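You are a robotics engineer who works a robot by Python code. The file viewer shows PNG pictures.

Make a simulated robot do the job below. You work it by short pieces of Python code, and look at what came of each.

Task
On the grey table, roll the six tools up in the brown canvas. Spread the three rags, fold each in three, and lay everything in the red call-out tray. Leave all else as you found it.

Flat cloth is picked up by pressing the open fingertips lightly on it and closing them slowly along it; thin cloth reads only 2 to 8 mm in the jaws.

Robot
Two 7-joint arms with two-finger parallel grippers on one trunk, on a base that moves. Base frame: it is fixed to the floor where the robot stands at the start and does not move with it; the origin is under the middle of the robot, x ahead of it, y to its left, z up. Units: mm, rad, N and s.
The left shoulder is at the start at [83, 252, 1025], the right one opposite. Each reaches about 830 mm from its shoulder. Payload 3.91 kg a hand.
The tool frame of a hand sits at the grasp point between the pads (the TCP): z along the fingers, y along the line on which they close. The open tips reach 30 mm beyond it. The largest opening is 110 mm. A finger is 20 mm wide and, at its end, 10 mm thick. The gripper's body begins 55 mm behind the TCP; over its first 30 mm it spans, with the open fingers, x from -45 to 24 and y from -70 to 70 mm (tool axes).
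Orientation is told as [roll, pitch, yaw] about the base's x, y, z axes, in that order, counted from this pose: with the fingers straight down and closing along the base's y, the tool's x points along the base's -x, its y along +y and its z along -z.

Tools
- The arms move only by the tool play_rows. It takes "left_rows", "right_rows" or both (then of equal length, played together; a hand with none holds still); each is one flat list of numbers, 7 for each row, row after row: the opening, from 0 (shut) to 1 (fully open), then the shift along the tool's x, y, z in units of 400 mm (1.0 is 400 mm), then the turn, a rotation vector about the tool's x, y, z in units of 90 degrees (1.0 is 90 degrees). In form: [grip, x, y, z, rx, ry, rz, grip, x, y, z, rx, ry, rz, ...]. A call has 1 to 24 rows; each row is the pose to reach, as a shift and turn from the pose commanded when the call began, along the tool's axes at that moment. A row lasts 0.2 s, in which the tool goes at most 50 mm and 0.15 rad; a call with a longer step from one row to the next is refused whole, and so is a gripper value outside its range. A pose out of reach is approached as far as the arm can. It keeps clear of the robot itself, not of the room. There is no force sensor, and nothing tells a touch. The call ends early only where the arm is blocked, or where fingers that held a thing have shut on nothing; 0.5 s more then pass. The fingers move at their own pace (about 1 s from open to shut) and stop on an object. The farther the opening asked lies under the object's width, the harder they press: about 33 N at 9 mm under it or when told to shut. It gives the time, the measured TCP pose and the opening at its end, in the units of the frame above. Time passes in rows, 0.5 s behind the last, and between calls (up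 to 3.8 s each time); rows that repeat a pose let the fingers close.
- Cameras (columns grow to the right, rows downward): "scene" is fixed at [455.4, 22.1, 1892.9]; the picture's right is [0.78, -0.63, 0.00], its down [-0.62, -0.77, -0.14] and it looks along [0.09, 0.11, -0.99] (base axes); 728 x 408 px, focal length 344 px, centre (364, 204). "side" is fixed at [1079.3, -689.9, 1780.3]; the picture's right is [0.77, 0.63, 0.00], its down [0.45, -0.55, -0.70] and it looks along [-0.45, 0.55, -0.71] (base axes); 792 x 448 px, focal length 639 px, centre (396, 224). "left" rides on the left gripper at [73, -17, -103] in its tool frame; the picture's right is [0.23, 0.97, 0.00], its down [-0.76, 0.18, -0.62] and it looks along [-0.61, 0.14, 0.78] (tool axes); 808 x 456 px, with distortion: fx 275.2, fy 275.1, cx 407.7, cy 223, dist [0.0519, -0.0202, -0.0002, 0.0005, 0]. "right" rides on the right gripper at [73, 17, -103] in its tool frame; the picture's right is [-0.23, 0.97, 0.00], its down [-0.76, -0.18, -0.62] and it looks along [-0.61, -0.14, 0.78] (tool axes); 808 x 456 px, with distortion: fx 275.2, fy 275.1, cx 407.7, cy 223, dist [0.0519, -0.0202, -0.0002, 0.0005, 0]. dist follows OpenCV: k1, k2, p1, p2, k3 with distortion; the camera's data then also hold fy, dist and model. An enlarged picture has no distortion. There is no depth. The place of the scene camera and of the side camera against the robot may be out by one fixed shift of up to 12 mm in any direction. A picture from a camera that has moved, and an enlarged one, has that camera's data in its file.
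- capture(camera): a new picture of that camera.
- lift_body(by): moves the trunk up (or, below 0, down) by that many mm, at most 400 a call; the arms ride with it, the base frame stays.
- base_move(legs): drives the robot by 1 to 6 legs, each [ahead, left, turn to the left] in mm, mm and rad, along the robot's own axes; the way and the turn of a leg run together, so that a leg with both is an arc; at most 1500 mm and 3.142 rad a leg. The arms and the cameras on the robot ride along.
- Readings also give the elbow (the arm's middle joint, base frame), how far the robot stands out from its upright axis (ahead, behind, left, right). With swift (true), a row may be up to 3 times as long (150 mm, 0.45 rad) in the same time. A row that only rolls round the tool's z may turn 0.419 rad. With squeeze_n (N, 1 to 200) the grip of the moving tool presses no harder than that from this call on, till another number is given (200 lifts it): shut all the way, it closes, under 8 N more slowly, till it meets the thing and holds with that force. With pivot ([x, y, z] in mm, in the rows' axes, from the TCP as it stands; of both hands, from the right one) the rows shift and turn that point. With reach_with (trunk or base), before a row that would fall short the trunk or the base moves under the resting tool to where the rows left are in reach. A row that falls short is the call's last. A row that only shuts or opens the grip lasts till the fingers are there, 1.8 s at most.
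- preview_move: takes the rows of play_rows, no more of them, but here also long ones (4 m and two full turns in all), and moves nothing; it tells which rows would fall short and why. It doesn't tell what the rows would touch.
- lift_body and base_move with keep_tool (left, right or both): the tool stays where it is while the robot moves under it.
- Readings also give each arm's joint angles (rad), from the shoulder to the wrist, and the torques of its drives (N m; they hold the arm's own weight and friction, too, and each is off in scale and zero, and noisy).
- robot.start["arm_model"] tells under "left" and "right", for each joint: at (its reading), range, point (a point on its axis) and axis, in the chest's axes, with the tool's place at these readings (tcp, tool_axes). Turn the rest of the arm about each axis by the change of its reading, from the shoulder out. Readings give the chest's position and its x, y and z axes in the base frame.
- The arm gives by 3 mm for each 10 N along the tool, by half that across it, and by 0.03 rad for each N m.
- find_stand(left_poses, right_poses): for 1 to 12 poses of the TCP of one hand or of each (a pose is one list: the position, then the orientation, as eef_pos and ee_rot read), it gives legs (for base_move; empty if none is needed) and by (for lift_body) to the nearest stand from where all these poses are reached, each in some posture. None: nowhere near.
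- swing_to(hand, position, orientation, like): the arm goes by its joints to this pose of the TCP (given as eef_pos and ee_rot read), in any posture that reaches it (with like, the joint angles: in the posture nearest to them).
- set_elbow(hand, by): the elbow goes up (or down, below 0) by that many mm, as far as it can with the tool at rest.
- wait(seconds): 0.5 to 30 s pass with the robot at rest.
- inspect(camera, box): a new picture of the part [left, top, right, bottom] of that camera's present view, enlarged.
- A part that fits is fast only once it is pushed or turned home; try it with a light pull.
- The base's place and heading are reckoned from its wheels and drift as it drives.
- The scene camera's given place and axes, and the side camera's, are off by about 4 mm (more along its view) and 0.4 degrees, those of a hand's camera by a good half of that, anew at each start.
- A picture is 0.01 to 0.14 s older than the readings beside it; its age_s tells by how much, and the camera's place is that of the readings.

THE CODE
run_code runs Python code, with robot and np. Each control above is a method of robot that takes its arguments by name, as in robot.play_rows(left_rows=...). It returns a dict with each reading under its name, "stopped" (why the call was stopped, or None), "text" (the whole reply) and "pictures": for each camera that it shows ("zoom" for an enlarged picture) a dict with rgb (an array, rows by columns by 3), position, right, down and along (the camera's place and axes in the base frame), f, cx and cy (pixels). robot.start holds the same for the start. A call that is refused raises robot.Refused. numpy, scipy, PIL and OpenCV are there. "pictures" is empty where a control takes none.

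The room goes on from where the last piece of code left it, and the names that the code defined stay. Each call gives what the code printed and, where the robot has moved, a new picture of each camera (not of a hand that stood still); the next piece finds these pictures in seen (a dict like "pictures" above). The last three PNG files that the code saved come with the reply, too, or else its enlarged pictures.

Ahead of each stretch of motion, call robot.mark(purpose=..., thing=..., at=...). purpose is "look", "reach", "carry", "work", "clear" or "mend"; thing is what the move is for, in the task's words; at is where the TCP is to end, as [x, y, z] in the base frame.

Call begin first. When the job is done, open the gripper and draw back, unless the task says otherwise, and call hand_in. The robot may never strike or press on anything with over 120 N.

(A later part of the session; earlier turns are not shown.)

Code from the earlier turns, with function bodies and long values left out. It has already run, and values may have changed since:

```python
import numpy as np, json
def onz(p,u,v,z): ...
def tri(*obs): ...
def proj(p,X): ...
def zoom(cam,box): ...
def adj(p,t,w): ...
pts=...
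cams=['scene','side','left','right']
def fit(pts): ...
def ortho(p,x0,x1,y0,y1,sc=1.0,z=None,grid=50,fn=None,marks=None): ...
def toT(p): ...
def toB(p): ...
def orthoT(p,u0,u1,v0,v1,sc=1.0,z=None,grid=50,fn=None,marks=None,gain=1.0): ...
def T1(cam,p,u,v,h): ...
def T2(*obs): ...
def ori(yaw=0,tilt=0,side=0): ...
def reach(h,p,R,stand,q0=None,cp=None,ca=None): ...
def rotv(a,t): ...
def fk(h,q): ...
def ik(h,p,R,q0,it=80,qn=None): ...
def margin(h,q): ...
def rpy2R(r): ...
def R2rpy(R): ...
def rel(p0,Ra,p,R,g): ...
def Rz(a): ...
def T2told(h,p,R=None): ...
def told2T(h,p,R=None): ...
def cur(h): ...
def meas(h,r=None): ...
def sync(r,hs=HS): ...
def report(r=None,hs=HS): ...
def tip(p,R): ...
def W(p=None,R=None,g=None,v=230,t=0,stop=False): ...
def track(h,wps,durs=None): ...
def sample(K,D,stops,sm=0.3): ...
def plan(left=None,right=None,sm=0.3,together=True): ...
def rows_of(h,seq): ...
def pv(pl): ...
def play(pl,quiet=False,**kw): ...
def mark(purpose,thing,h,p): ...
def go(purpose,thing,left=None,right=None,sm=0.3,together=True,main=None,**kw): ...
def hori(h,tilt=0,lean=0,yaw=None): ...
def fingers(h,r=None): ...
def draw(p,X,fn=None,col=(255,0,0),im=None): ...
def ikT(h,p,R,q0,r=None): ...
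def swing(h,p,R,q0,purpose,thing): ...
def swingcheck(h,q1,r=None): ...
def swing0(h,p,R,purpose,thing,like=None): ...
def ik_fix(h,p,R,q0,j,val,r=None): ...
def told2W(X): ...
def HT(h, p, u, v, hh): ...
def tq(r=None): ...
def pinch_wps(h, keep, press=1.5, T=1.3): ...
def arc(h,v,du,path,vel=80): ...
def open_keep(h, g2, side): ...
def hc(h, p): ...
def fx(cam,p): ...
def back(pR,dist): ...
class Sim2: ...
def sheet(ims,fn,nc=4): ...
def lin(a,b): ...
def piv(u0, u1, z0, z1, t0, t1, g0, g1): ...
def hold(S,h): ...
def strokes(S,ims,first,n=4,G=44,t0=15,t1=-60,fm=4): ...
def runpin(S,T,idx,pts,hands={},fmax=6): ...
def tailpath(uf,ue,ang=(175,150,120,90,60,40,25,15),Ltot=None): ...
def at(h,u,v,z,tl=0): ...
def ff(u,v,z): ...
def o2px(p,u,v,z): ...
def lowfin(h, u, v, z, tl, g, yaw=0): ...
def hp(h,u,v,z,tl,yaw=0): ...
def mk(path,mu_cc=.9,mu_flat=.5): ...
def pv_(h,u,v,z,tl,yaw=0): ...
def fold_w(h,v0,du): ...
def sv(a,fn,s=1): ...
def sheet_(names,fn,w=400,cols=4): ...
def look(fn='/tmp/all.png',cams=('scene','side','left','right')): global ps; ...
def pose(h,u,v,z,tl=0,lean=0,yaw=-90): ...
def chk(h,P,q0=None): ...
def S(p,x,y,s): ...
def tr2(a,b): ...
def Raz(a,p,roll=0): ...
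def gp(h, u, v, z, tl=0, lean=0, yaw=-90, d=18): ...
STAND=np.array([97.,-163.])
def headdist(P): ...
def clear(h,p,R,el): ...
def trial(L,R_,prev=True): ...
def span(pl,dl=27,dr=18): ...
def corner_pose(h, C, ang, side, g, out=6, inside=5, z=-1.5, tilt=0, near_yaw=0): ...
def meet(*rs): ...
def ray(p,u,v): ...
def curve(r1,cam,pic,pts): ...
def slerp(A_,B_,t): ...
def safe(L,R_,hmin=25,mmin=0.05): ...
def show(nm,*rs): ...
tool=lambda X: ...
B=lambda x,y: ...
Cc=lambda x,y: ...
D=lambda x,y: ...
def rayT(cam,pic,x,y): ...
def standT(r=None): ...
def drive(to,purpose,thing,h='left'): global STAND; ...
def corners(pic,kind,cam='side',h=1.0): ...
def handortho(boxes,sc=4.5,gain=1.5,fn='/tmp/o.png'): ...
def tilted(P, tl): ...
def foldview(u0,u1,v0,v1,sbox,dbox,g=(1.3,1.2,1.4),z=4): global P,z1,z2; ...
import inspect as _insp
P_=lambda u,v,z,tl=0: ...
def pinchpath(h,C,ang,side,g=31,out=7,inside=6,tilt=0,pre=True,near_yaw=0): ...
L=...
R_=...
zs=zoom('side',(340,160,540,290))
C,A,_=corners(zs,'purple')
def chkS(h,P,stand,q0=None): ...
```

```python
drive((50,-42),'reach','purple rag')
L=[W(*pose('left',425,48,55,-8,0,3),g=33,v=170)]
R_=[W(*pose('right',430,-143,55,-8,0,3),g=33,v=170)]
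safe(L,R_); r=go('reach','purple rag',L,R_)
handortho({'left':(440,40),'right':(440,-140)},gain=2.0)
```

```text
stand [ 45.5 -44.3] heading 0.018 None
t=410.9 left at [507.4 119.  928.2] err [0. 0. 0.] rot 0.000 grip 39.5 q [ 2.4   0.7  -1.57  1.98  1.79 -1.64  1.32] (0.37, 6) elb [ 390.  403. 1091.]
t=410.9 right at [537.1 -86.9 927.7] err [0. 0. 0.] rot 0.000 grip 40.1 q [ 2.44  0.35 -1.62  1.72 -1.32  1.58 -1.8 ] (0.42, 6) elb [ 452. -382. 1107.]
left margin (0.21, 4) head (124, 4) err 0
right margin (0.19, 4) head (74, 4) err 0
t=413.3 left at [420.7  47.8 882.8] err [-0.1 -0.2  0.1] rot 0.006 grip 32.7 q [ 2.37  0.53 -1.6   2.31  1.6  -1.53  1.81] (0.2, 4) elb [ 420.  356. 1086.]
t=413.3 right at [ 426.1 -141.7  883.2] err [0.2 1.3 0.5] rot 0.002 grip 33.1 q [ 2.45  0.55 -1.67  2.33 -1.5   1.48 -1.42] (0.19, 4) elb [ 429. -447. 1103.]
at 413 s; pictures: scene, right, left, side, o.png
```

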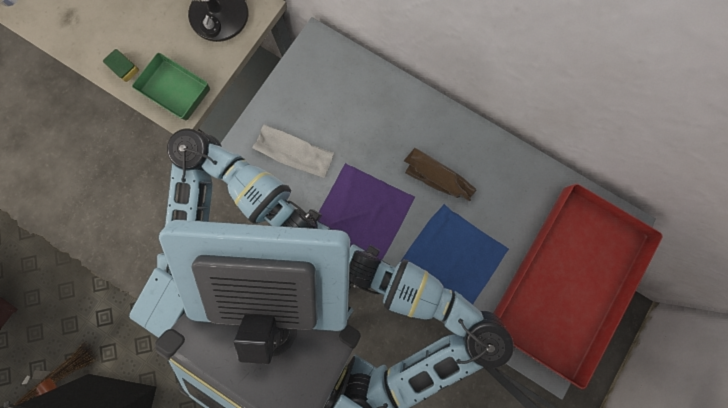

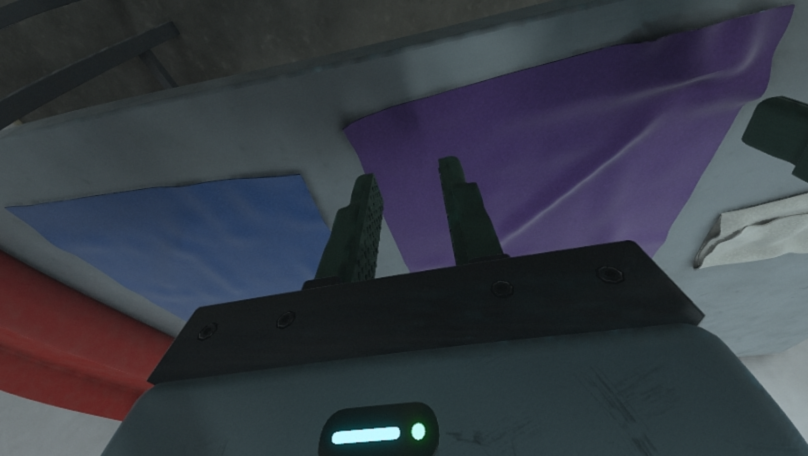

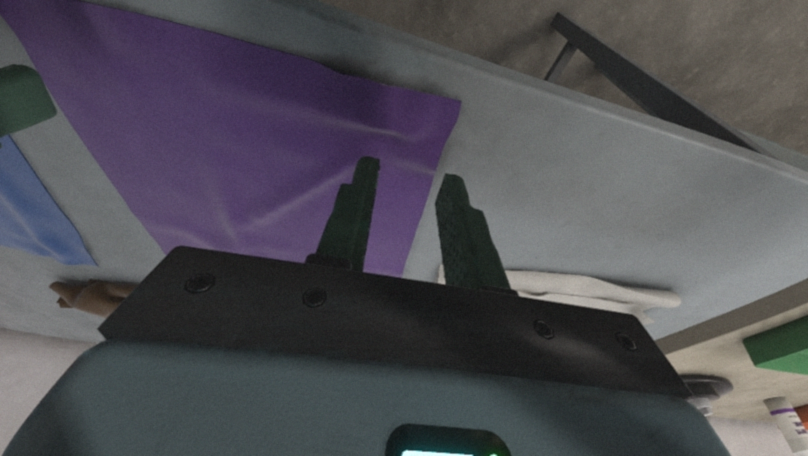

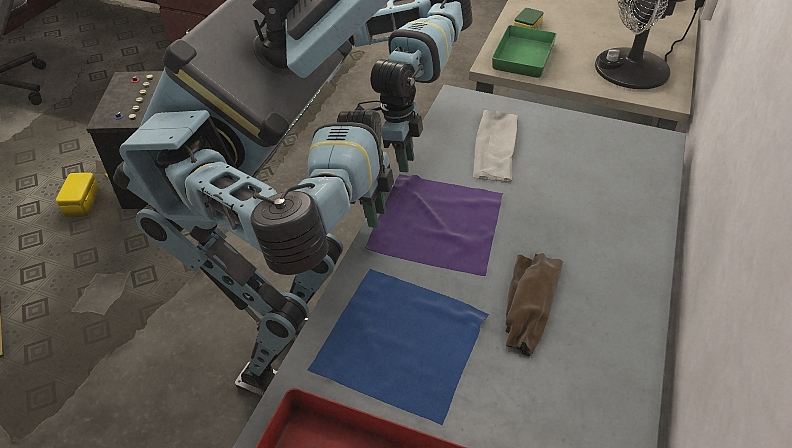

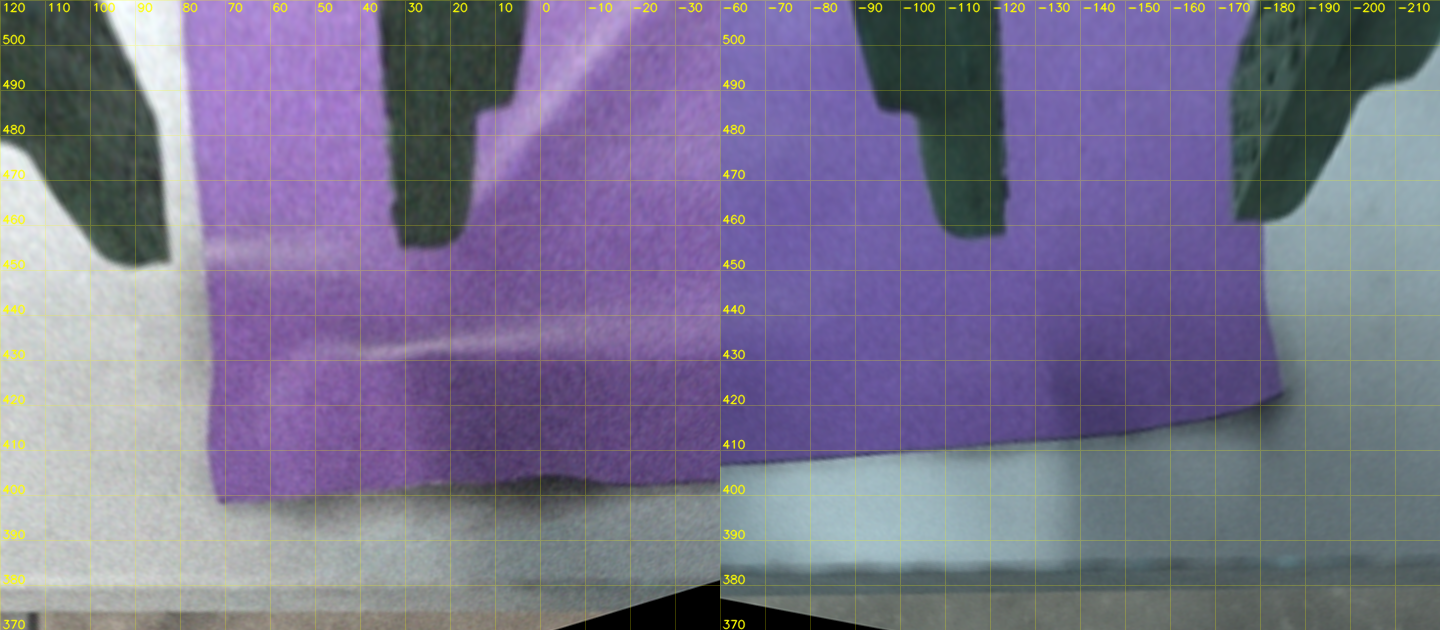

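```python
def pinchpath(h,C,ang,side,g=33,out=6,inside=6,tilt=0,z=None,pre=16,near_yaw=0,sh=None):
    z={'left':-1.2,'right':-2.2}[h] if z is None else z; sh=g*0.38 if sh is None else sh
    p,R,e=corner_pose(h,C,ang,side,g,out,inside,z,0.5,near_yaw)
    if tilt: p,R=tilted((p,R),tilt)
    w=[W(p+[0,0,pre],R,g,v=140)] if pre else []
    return w+[W(p,R,g,v=45,stop=True),W(p+e*sh+[0,0,-0.5],R,0,t=1.4,stop=True)],(p+e*sh+30*R[:,2],R,e)
L,pL=pinchpath('left',(399,72),-86,1,inside=9,tilt=-11); R_,pR=pinchpath('right',(417,-179),94,-1,inside=9,tilt=-11)
print(pL[0],pR[0],pL[1][:,2],pR[1][:,2]); safe(L,R_)
r=go('reach','purple rag',L,R_,squeeze_n=30)
```

```text
[410.42  37.67 797.75] [ 423.53 -143.42  796.75] [ 0.19  0.   -0.98] [ 0.19  0.02 -0.98]
left margin (0.12, 4) head (128, 4) err 0
right margin (0.09, 4) head (78, 4) err 0
t=416.8 left at [404.1  38.  831.2] err [-0.6  0.5  4.5] rot 0.006 grip 2.3 q [ 2.29  0.46 -1.71  2.37  1.4  -1.5   1.97] (0.15, 4) elb [ 433.  335. 1060.]
t=416.8 right at [ 417.9 -143.5  830.7] err [0.  0.6 5. ] rot 0.006 grip 2.7 q [ 2.36  0.55 -1.77  2.4  -1.73  1.42 -1.33] (0.11, 4) elb [ 437. -446. 1072.]
at 417 s; pictures: scene, right, left, side
```

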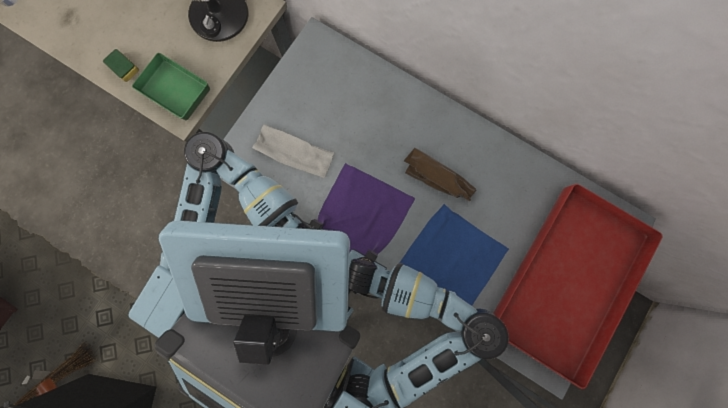

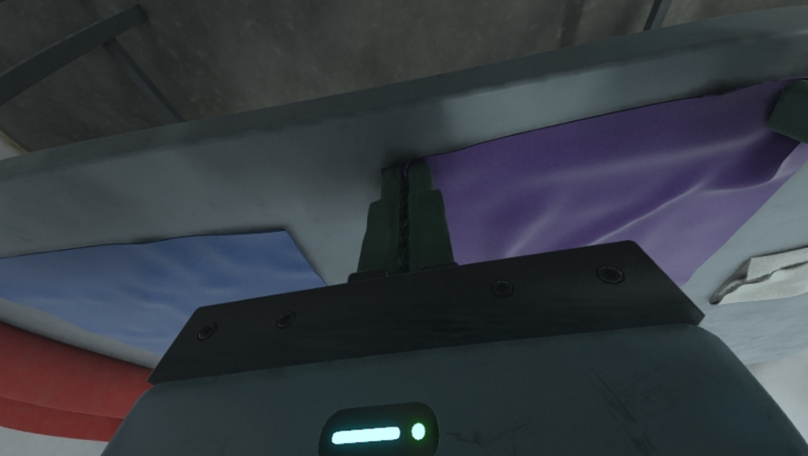

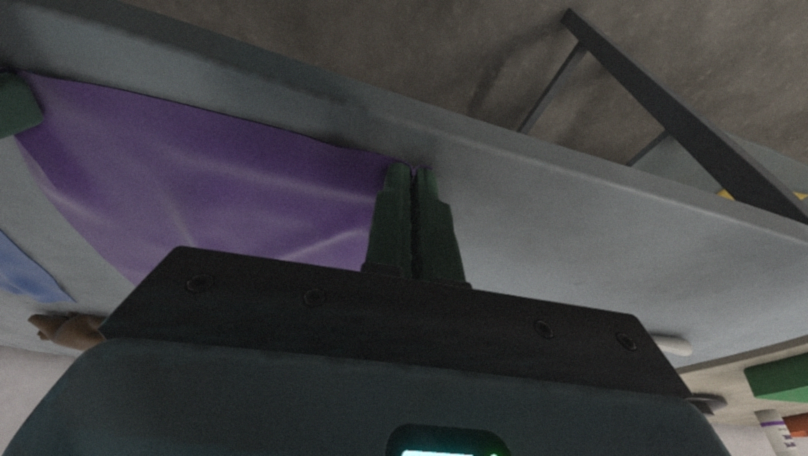

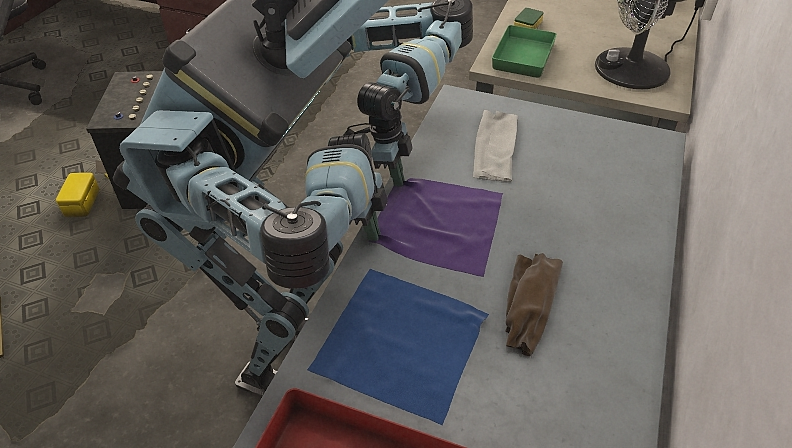

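```python
def arc(h,P0,P1,t0,t1,yaw=4,hz=58,zf=35,lean=0):
    (u0,v0),(u1,v1)=P0,P1; out=[]
    for f,z,ft,sp in [(0.04,20,0.12,70),(0.36,hz-4,0.45,100),(0.74,hz,0.82,100),(1,zf,1,70)]:
        out.append(W(*pose(h,u0+f*(u1-u0),v0+f*(v1-v0),z,t0+ft*(t1-t0),lean*ft,yaw),v=sp))
    return out
L=arc('left',(410,38),(510,45),-11,41); R_=arc('right',(423.5,-143.4),(528,-136),-11,41)
pl=safe(L,R_); print(span(pl,27,27))
r=go('work','purple rag',L,R_)
foldview(420,680,-210,130,(305,150,425,270),(380,150,520,290),g=(1.8,1.8,2.0))
```

```text
left margin (0.16, 4) head (150, 4) err 0
right margin (0.13, 4) head (106, 5) err 0
[182. 182. 182. 182. 182. 182. 182. 182. 182. 182. 182. 182.]
t=419.7 left at [529.2  44.4 855.4] err [-0.5 -0.6 -0.2] rot 0.004 grip 2.3 q [ 2.18  0.28 -1.69  1.26  2.22 -1.87  1.09] (0.13, 6) elb [ 453.  278. 1029.]
t=419.7 right at [ 547.6 -135.   856.6] err [-0.1  1.   1. ] rot 0.003 grip 2.7 q [ 2.21  0.29 -1.71  1.22 -0.9   1.88 -2.21] (0.13, 6) elb [ 467. -364. 1032.]
Traceback (most recent call last):
  File "code195", line 9, in <module>
    foldview(420,680,-210,130,(305,150,425,270),(380,150,520,290),g=(1.8,1.8,2.0))
    ~~~~~~~~^^^^^^^^^^^^^^^^^^^^^^^^^^^^^^^^^^^^^^^^^^^^^^^^^^^^^^^^^^^^^^^^^^^^^^
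  File "code167", line 9, in foldview
    ims=[orthoT(fx('scene',z2),u0,u1,v0,v1,sc,z=ZT+z,grid=20,gain=g[0]),orthoT(fx('side',z1),u0,u1,v0,v1,sc,z=ZT+z,grid=20,gain=g[1])]
                ~~^^^^^^^^^^^^
  File "code53", line 6, in fx
    def fx(cam,p): return hc(cam,p) if cam in HS else adj(p,*C[cam])
                                                             ~^^^^^
KeyError: 'scene'
at 420 s; pictures: scene, right, left, side, 678_zoom.png, 679_zoom.png
```

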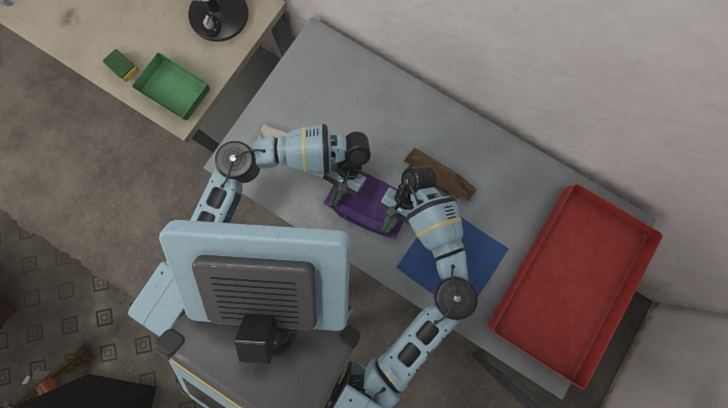

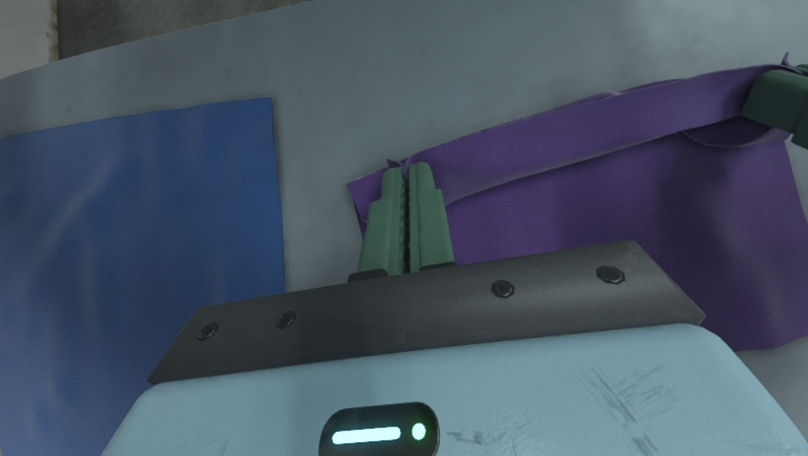

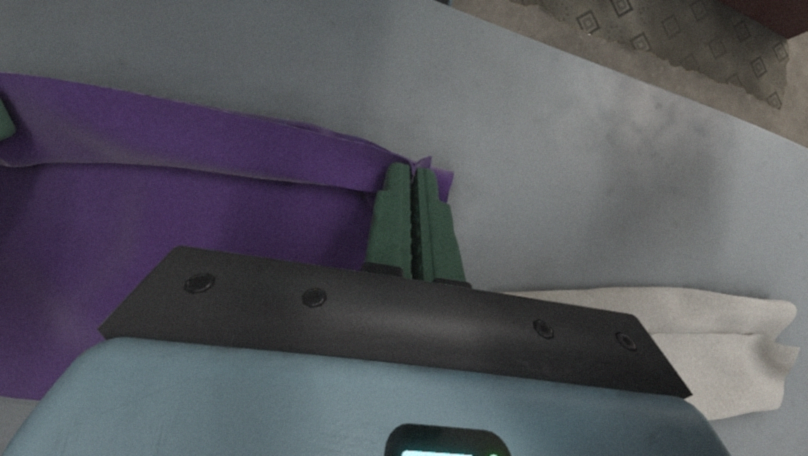

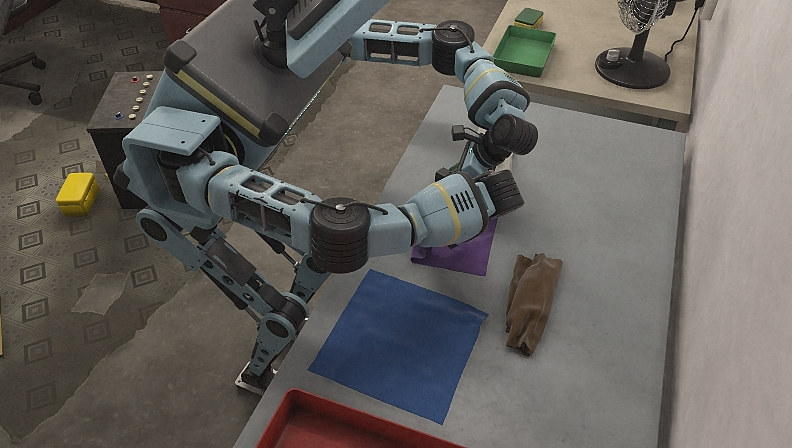

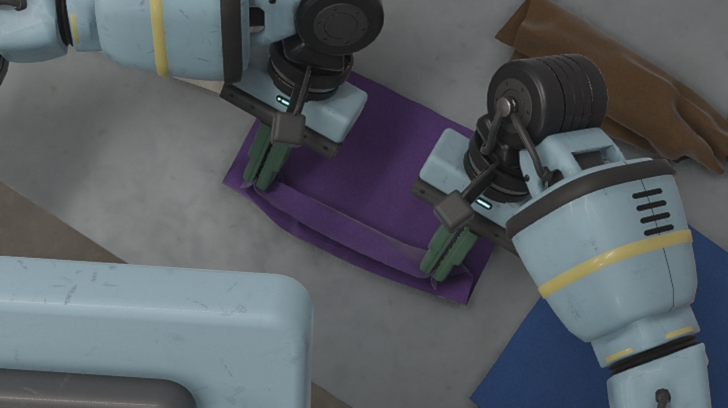

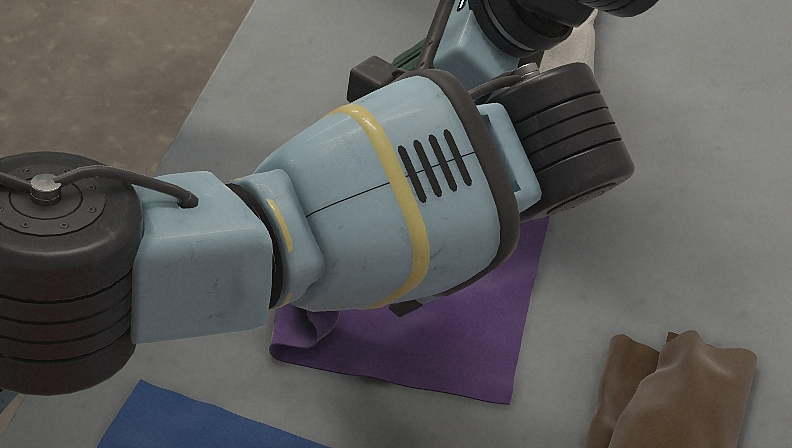

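```python
import linecache,re
keys=sorted([k for k in linecache.cache if re.match(r'code\d+$',k)],key=lambda s:int(s[4:]))
print(len(keys))
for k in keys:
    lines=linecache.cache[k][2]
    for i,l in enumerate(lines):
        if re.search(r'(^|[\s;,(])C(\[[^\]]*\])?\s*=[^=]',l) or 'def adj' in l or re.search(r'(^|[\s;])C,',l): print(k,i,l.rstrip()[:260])
```

```text
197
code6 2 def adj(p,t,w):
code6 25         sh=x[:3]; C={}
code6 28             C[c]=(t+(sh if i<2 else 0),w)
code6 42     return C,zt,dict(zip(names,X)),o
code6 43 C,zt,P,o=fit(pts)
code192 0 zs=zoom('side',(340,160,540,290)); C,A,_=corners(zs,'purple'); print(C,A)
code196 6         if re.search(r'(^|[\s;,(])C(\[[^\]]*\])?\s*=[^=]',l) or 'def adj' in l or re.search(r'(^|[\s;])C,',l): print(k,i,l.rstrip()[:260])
at 420 s; pictures: none, as the robot has not moved
```

```python
print(type(pts),list(pts) if isinstance(pts,dict) else None, cams)
CAL,_zt,_P,_o=fit(pts); C=CAL
print(_zt,_o.cost)
for c in CAL: print(c,CAL[c][0],CAL[c][1]*1000)
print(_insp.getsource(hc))
foldview(420,680,-210,130,(305,150,425,270),(380,150,520,290),g=(1.8,1.8,2.0))
```

```text
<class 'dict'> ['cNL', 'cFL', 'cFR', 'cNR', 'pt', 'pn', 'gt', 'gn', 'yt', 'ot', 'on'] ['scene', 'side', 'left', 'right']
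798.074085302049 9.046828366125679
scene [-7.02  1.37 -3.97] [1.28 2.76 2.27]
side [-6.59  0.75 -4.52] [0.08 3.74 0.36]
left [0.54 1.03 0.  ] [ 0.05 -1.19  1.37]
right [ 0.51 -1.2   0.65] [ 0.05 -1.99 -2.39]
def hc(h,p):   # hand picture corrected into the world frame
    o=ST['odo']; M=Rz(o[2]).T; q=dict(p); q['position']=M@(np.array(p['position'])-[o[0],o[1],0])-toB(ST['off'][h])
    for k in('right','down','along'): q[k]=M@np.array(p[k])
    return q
at 420 s; pictures: o.png, z1.png
```

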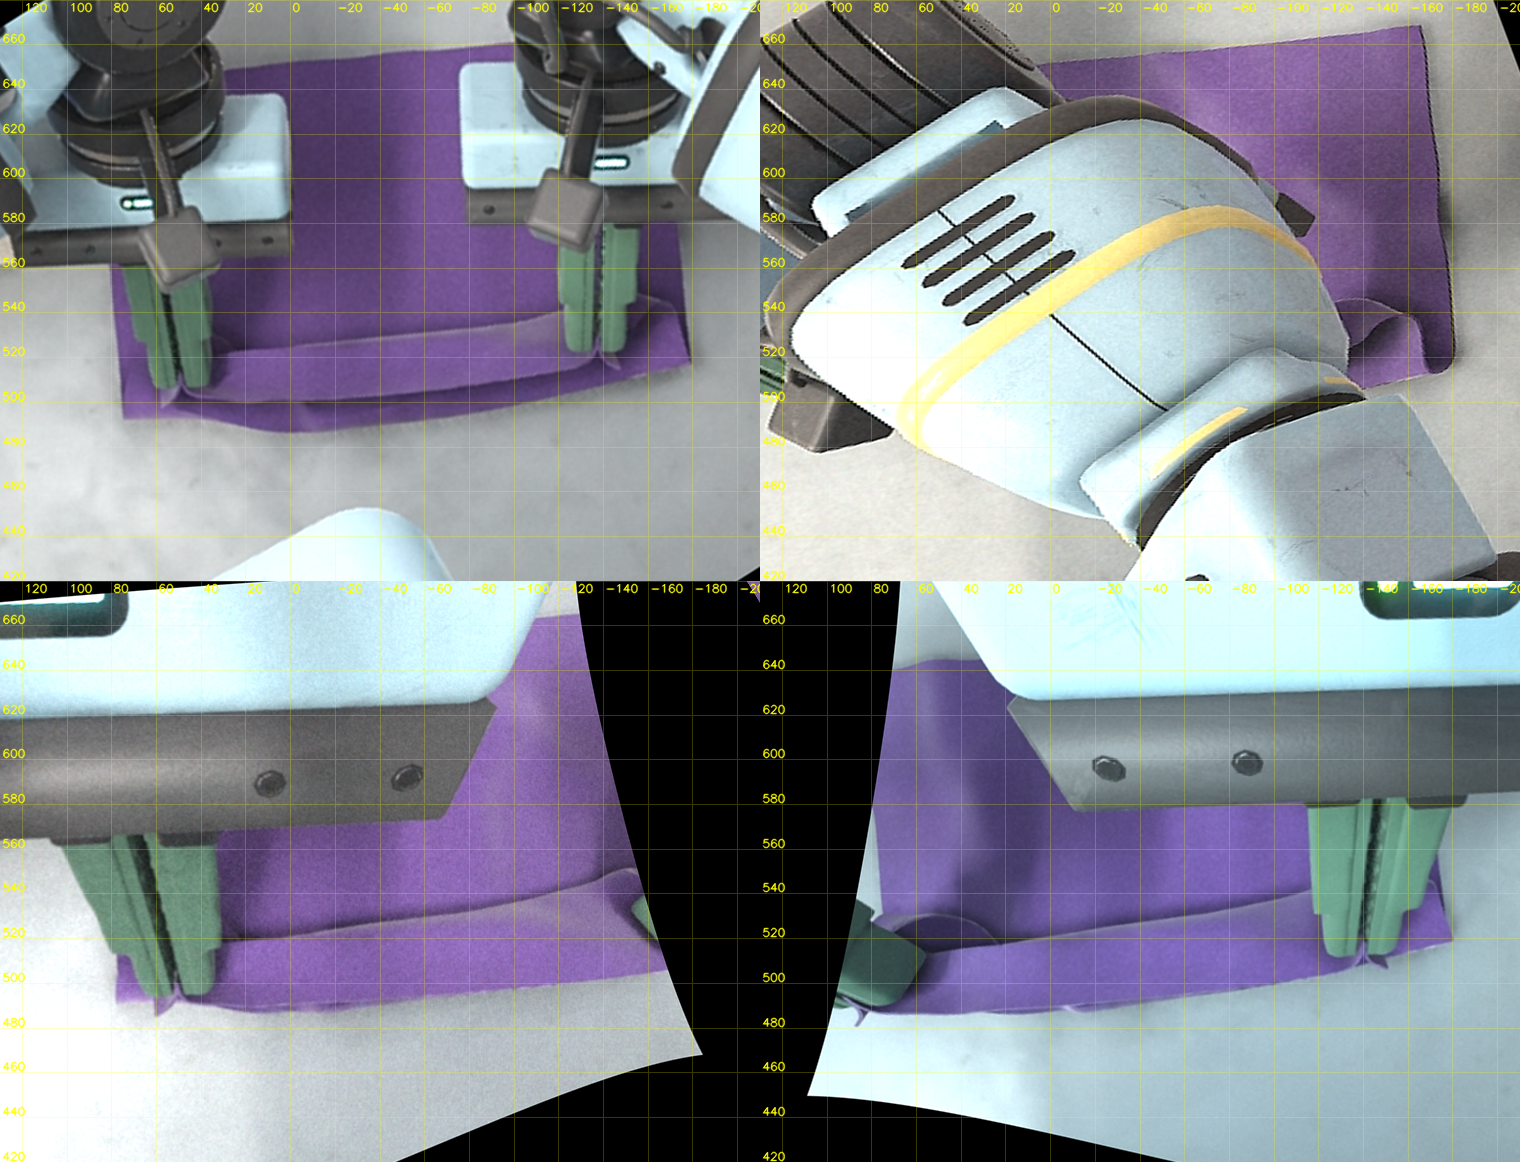

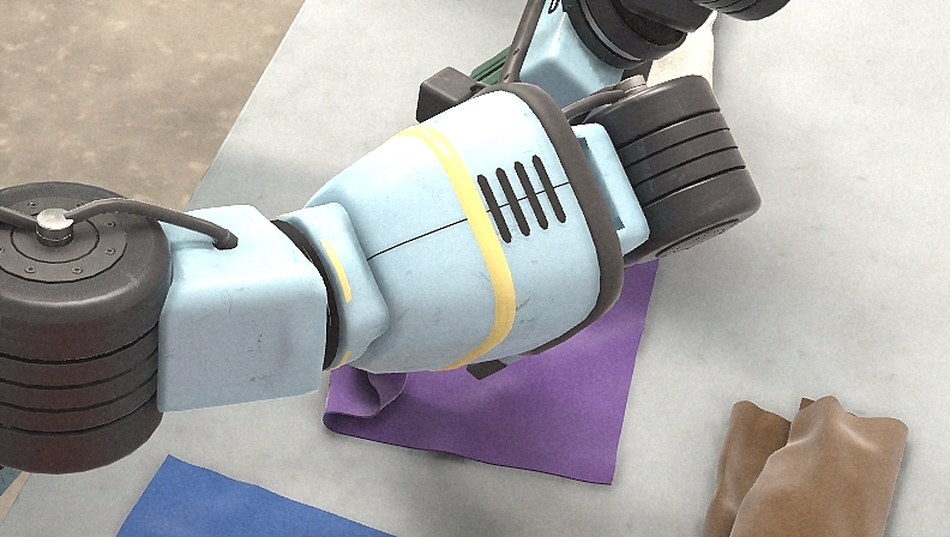

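```python
def rel(h,u,v,tl,yaw,un,vn,sg=1,z=32,gn=33):
    P=lambda u_,v_,z_,t_,y_=yaw: pose(h,u_,v_,z_,t_,0,y_)
    return [W(*P(u,v,z,tl),g=0,v=30,stop=True),W(*P(u,v,z,tl),g=0,t=0.2),W(*P(u+2*sg,v,z+1,tl),g=26,t=0.6),W(*P(u+20*sg,v,z+22,tl*0.8),g=26,v=70),W(*P(un,vn,72,0),g=gn,v=140)]
L=rel('left',501,45,41,4,612,62); R_=rel('right',521,-136,41,4,634,-136)
pl=safe(L,R_)
r=go('clear','purple rag',L,R_)
foldview(420,680,-210,130,(305,150,425,270),(380,150,520,290),g=(1.8,1.8,2.0))
```

```text
left margin (0.19, 6) head (207, 7) err 0
right margin (0.2, 6) head (182, 6) err 0
Traceback (most recent call last):
  File "code199", line 6, in <module>
    r=go('clear','purple rag',L,R_)
  File "code15", line 91, in go
    pl=plan(left,right,sm,together); t=pv(pl)
                                       ~~^^^^
  File "code15", line 73, in pv
    t=robot.preview_move(**{h+'_rows':rows_of(h,[pl[h][i] for i in idx]) for h in pl})['text']; return t
                                      ~~~~~~~^^^^^^^^^^^^^^^^^^^^^^^^^^^
  File "code15", line 69, in rows_of
    q,Q=T2told(h,p,R); r+=rel(CMD[h][0],CMD[h][1],q,Q,float(np.clip(g/110,0,1)))
                          ~~~^^^^^^^^^^^^^^^^^^^^^^^^^^^^^^^^^^^^^^^^^^^^^^^^^^^
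TypeError: rel() missing 2 required positional arguments: 'un' and 'vn'
at 420 s; pictures: none, as the robot has not moved
```

```python
import ast,types
letgo=rel
defs={}
for k in sorted([k for k in linecache.cache if re.match(r'code\d+$',k)],key=lambda s:int(s[4:])):
    src=''.join(linecache.cache[k][2])
    try: t=ast.parse(src)
    except Exception: continue
    for n in t.body:
        if isinstance(n,ast.FunctionDef): defs.setdefault(n.name,[]).append((k,ast.get_source_segment(src,n)))
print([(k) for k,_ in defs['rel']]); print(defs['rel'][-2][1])
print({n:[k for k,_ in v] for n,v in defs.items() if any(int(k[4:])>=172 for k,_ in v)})
def used(names,seen_=None):
    seen_=set() if seen_ is None else seen_
    def co(c):
        s=set(c.co_names)
        for x in c.co_consts:
            if isinstance(x,types.CodeType): s|=co(x)
        return s
    for n in names:
        if n in seen_ or n not in globals(): continue
        seen_.add(n); f=globals()[n]
        if isinstance(f,types.FunctionType) and f.__code__.co_filename.startswith('code'): used(co(f.__code__),seen_)
    return seen_
print(sorted(used(['go','safe','drive','foldview','handortho','corners','rayT','show','pose','gp','chk','trial','corner_pose','tilted','T1','HT'])))
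```

```text
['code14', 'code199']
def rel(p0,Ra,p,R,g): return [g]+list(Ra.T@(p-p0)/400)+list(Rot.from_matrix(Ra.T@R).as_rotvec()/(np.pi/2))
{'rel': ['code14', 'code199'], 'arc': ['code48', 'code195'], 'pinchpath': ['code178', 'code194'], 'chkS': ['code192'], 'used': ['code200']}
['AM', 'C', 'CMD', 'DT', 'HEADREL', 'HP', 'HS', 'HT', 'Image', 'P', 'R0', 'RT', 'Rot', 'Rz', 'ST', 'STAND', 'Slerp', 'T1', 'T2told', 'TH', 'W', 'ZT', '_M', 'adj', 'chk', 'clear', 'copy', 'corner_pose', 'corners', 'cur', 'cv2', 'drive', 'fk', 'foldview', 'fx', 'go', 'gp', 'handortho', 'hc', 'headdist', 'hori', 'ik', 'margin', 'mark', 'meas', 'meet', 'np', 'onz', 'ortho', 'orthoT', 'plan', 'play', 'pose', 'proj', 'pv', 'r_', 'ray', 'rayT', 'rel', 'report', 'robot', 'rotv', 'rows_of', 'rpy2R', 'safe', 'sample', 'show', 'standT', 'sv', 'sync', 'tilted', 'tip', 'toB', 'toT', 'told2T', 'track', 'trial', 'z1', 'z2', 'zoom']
at 420 s; pictures: none, as the robot has not moved
```

```python
exec(defs['rel'][0][1])
L=letgo('left',501,45,41,4,612,62); R_=letgo('right',521,-136,41,4,634,-136)
pl=safe(L,R_)
r=go('clear','purple rag',L,R_)
foldview(420,680,-210,130,(305,150,425,270),(380,150,520,290),g=(1.8,1.8,2.0))
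```

```text
left margin (0.19, 6) head (207, 7) err 0
right margin (0.2, 6) head (182, 6) err 0
t=424.3 left at [612.3  62.  900. ] err [0.3 0.  0. ] rot 0.004 grip 32.7 q [ 2.4   0.4  -1.71  1.49  1.78 -1.55  1.13] (0.46, 6) elb [ 435.  314. 1092.]
t=424.3 right at [ 634.3 -134.7  900.8] err [0.3 1.3 0.8] rot 0.006 grip 33.2 q [ 2.41  0.36 -1.72  1.41 -1.34  1.54 -2.17] (0.47, 6) elb [ 455. -387. 1091.]
at 424 s; pictures: scene, right, left, side, o.png, z1.png
```

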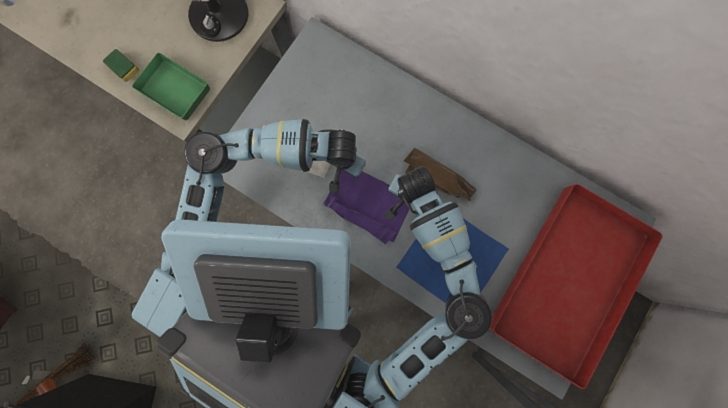

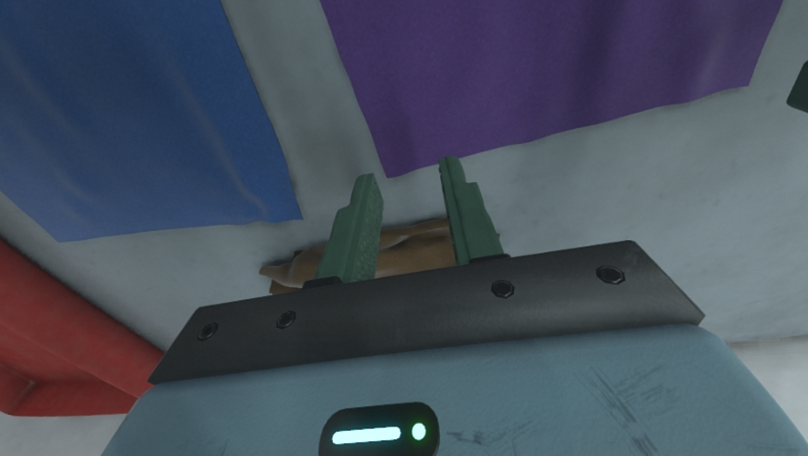

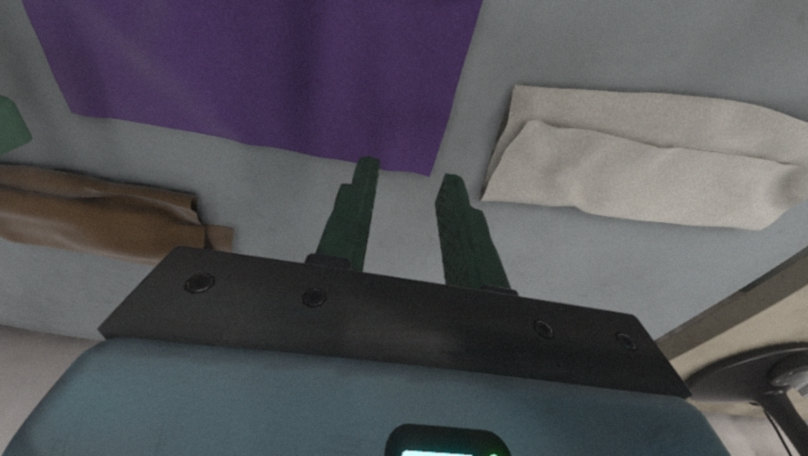

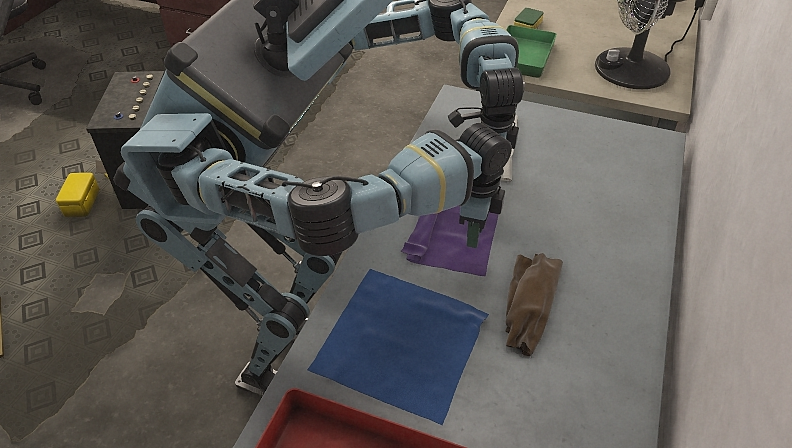

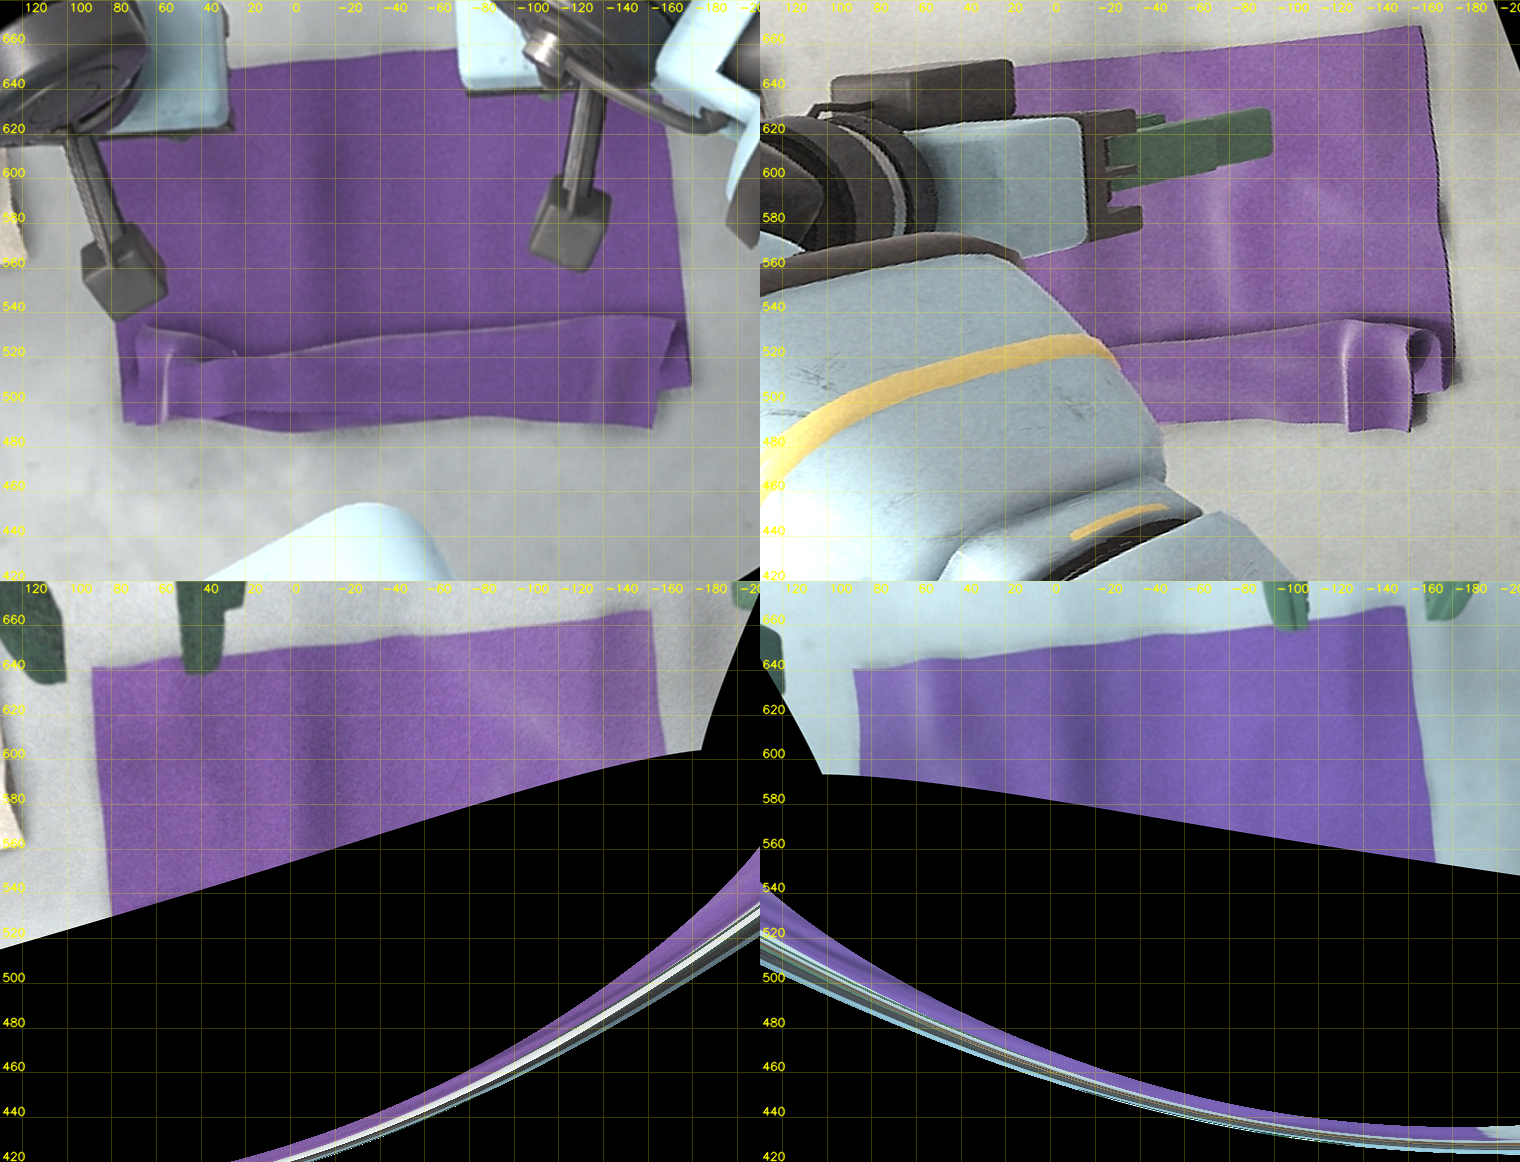

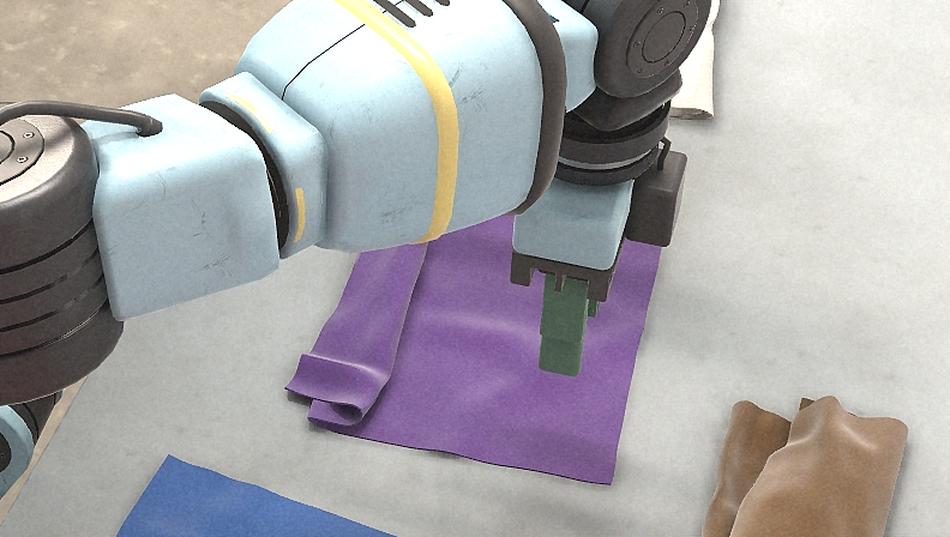

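```python
L=[W(*pose('left',500,42,62,0,0,2),g=33,v=200),W(*pose('left',466,40,34,0,0,2),g=33,v=110)]
R_=[W(*pose('right',505,-127,62,0,0,2),g=33,v=200),W(*pose('right',464,-126,34,0,0,2),g=33,v=110)]
pl=safe(L,R_)
r=go('mend','purple rag',L,R_)
z3=zoom('left',(60,60,560,300)); z4=zoom('right',(260,60,760,300))
sv(np.vstack([np.clip(z3['rgb']*2.2,0,255),np.clip(z4['rgb']*2.2,0,255)]),'/tmp/z3.png',1.5)
z1=zoom('side',(385,200,475,280)); sv(np.clip(z1['rgb']*1.8,0,255),'/tmp/z1.png',1.3)
```

```text
left margin (0.45, 4) head (171, 4) err 0
right margin (0.41, 4) head (118, 5) err 0
t=426.1 left at [466.   39.5 861.6] err [-0.  -0.5 -0.4] rot 0.002 grip 32.7 q [ 2.4   0.49 -1.72  2.07  1.73 -1.44  1.57] (0.45, 4) elb [ 425.  343. 1088.]
t=426.1 right at [ 463.6 -125.7  862.2] err [-0.4  0.3  0.2] rot 0.006 grip 33.2 q [ 2.43  0.5  -1.74  2.1  -1.4   1.42 -1.58] (0.41, 4) elb [ 439. -432. 1093.]
at 426 s; pictures: scene, right, left, side, z3.png, z1.png
```

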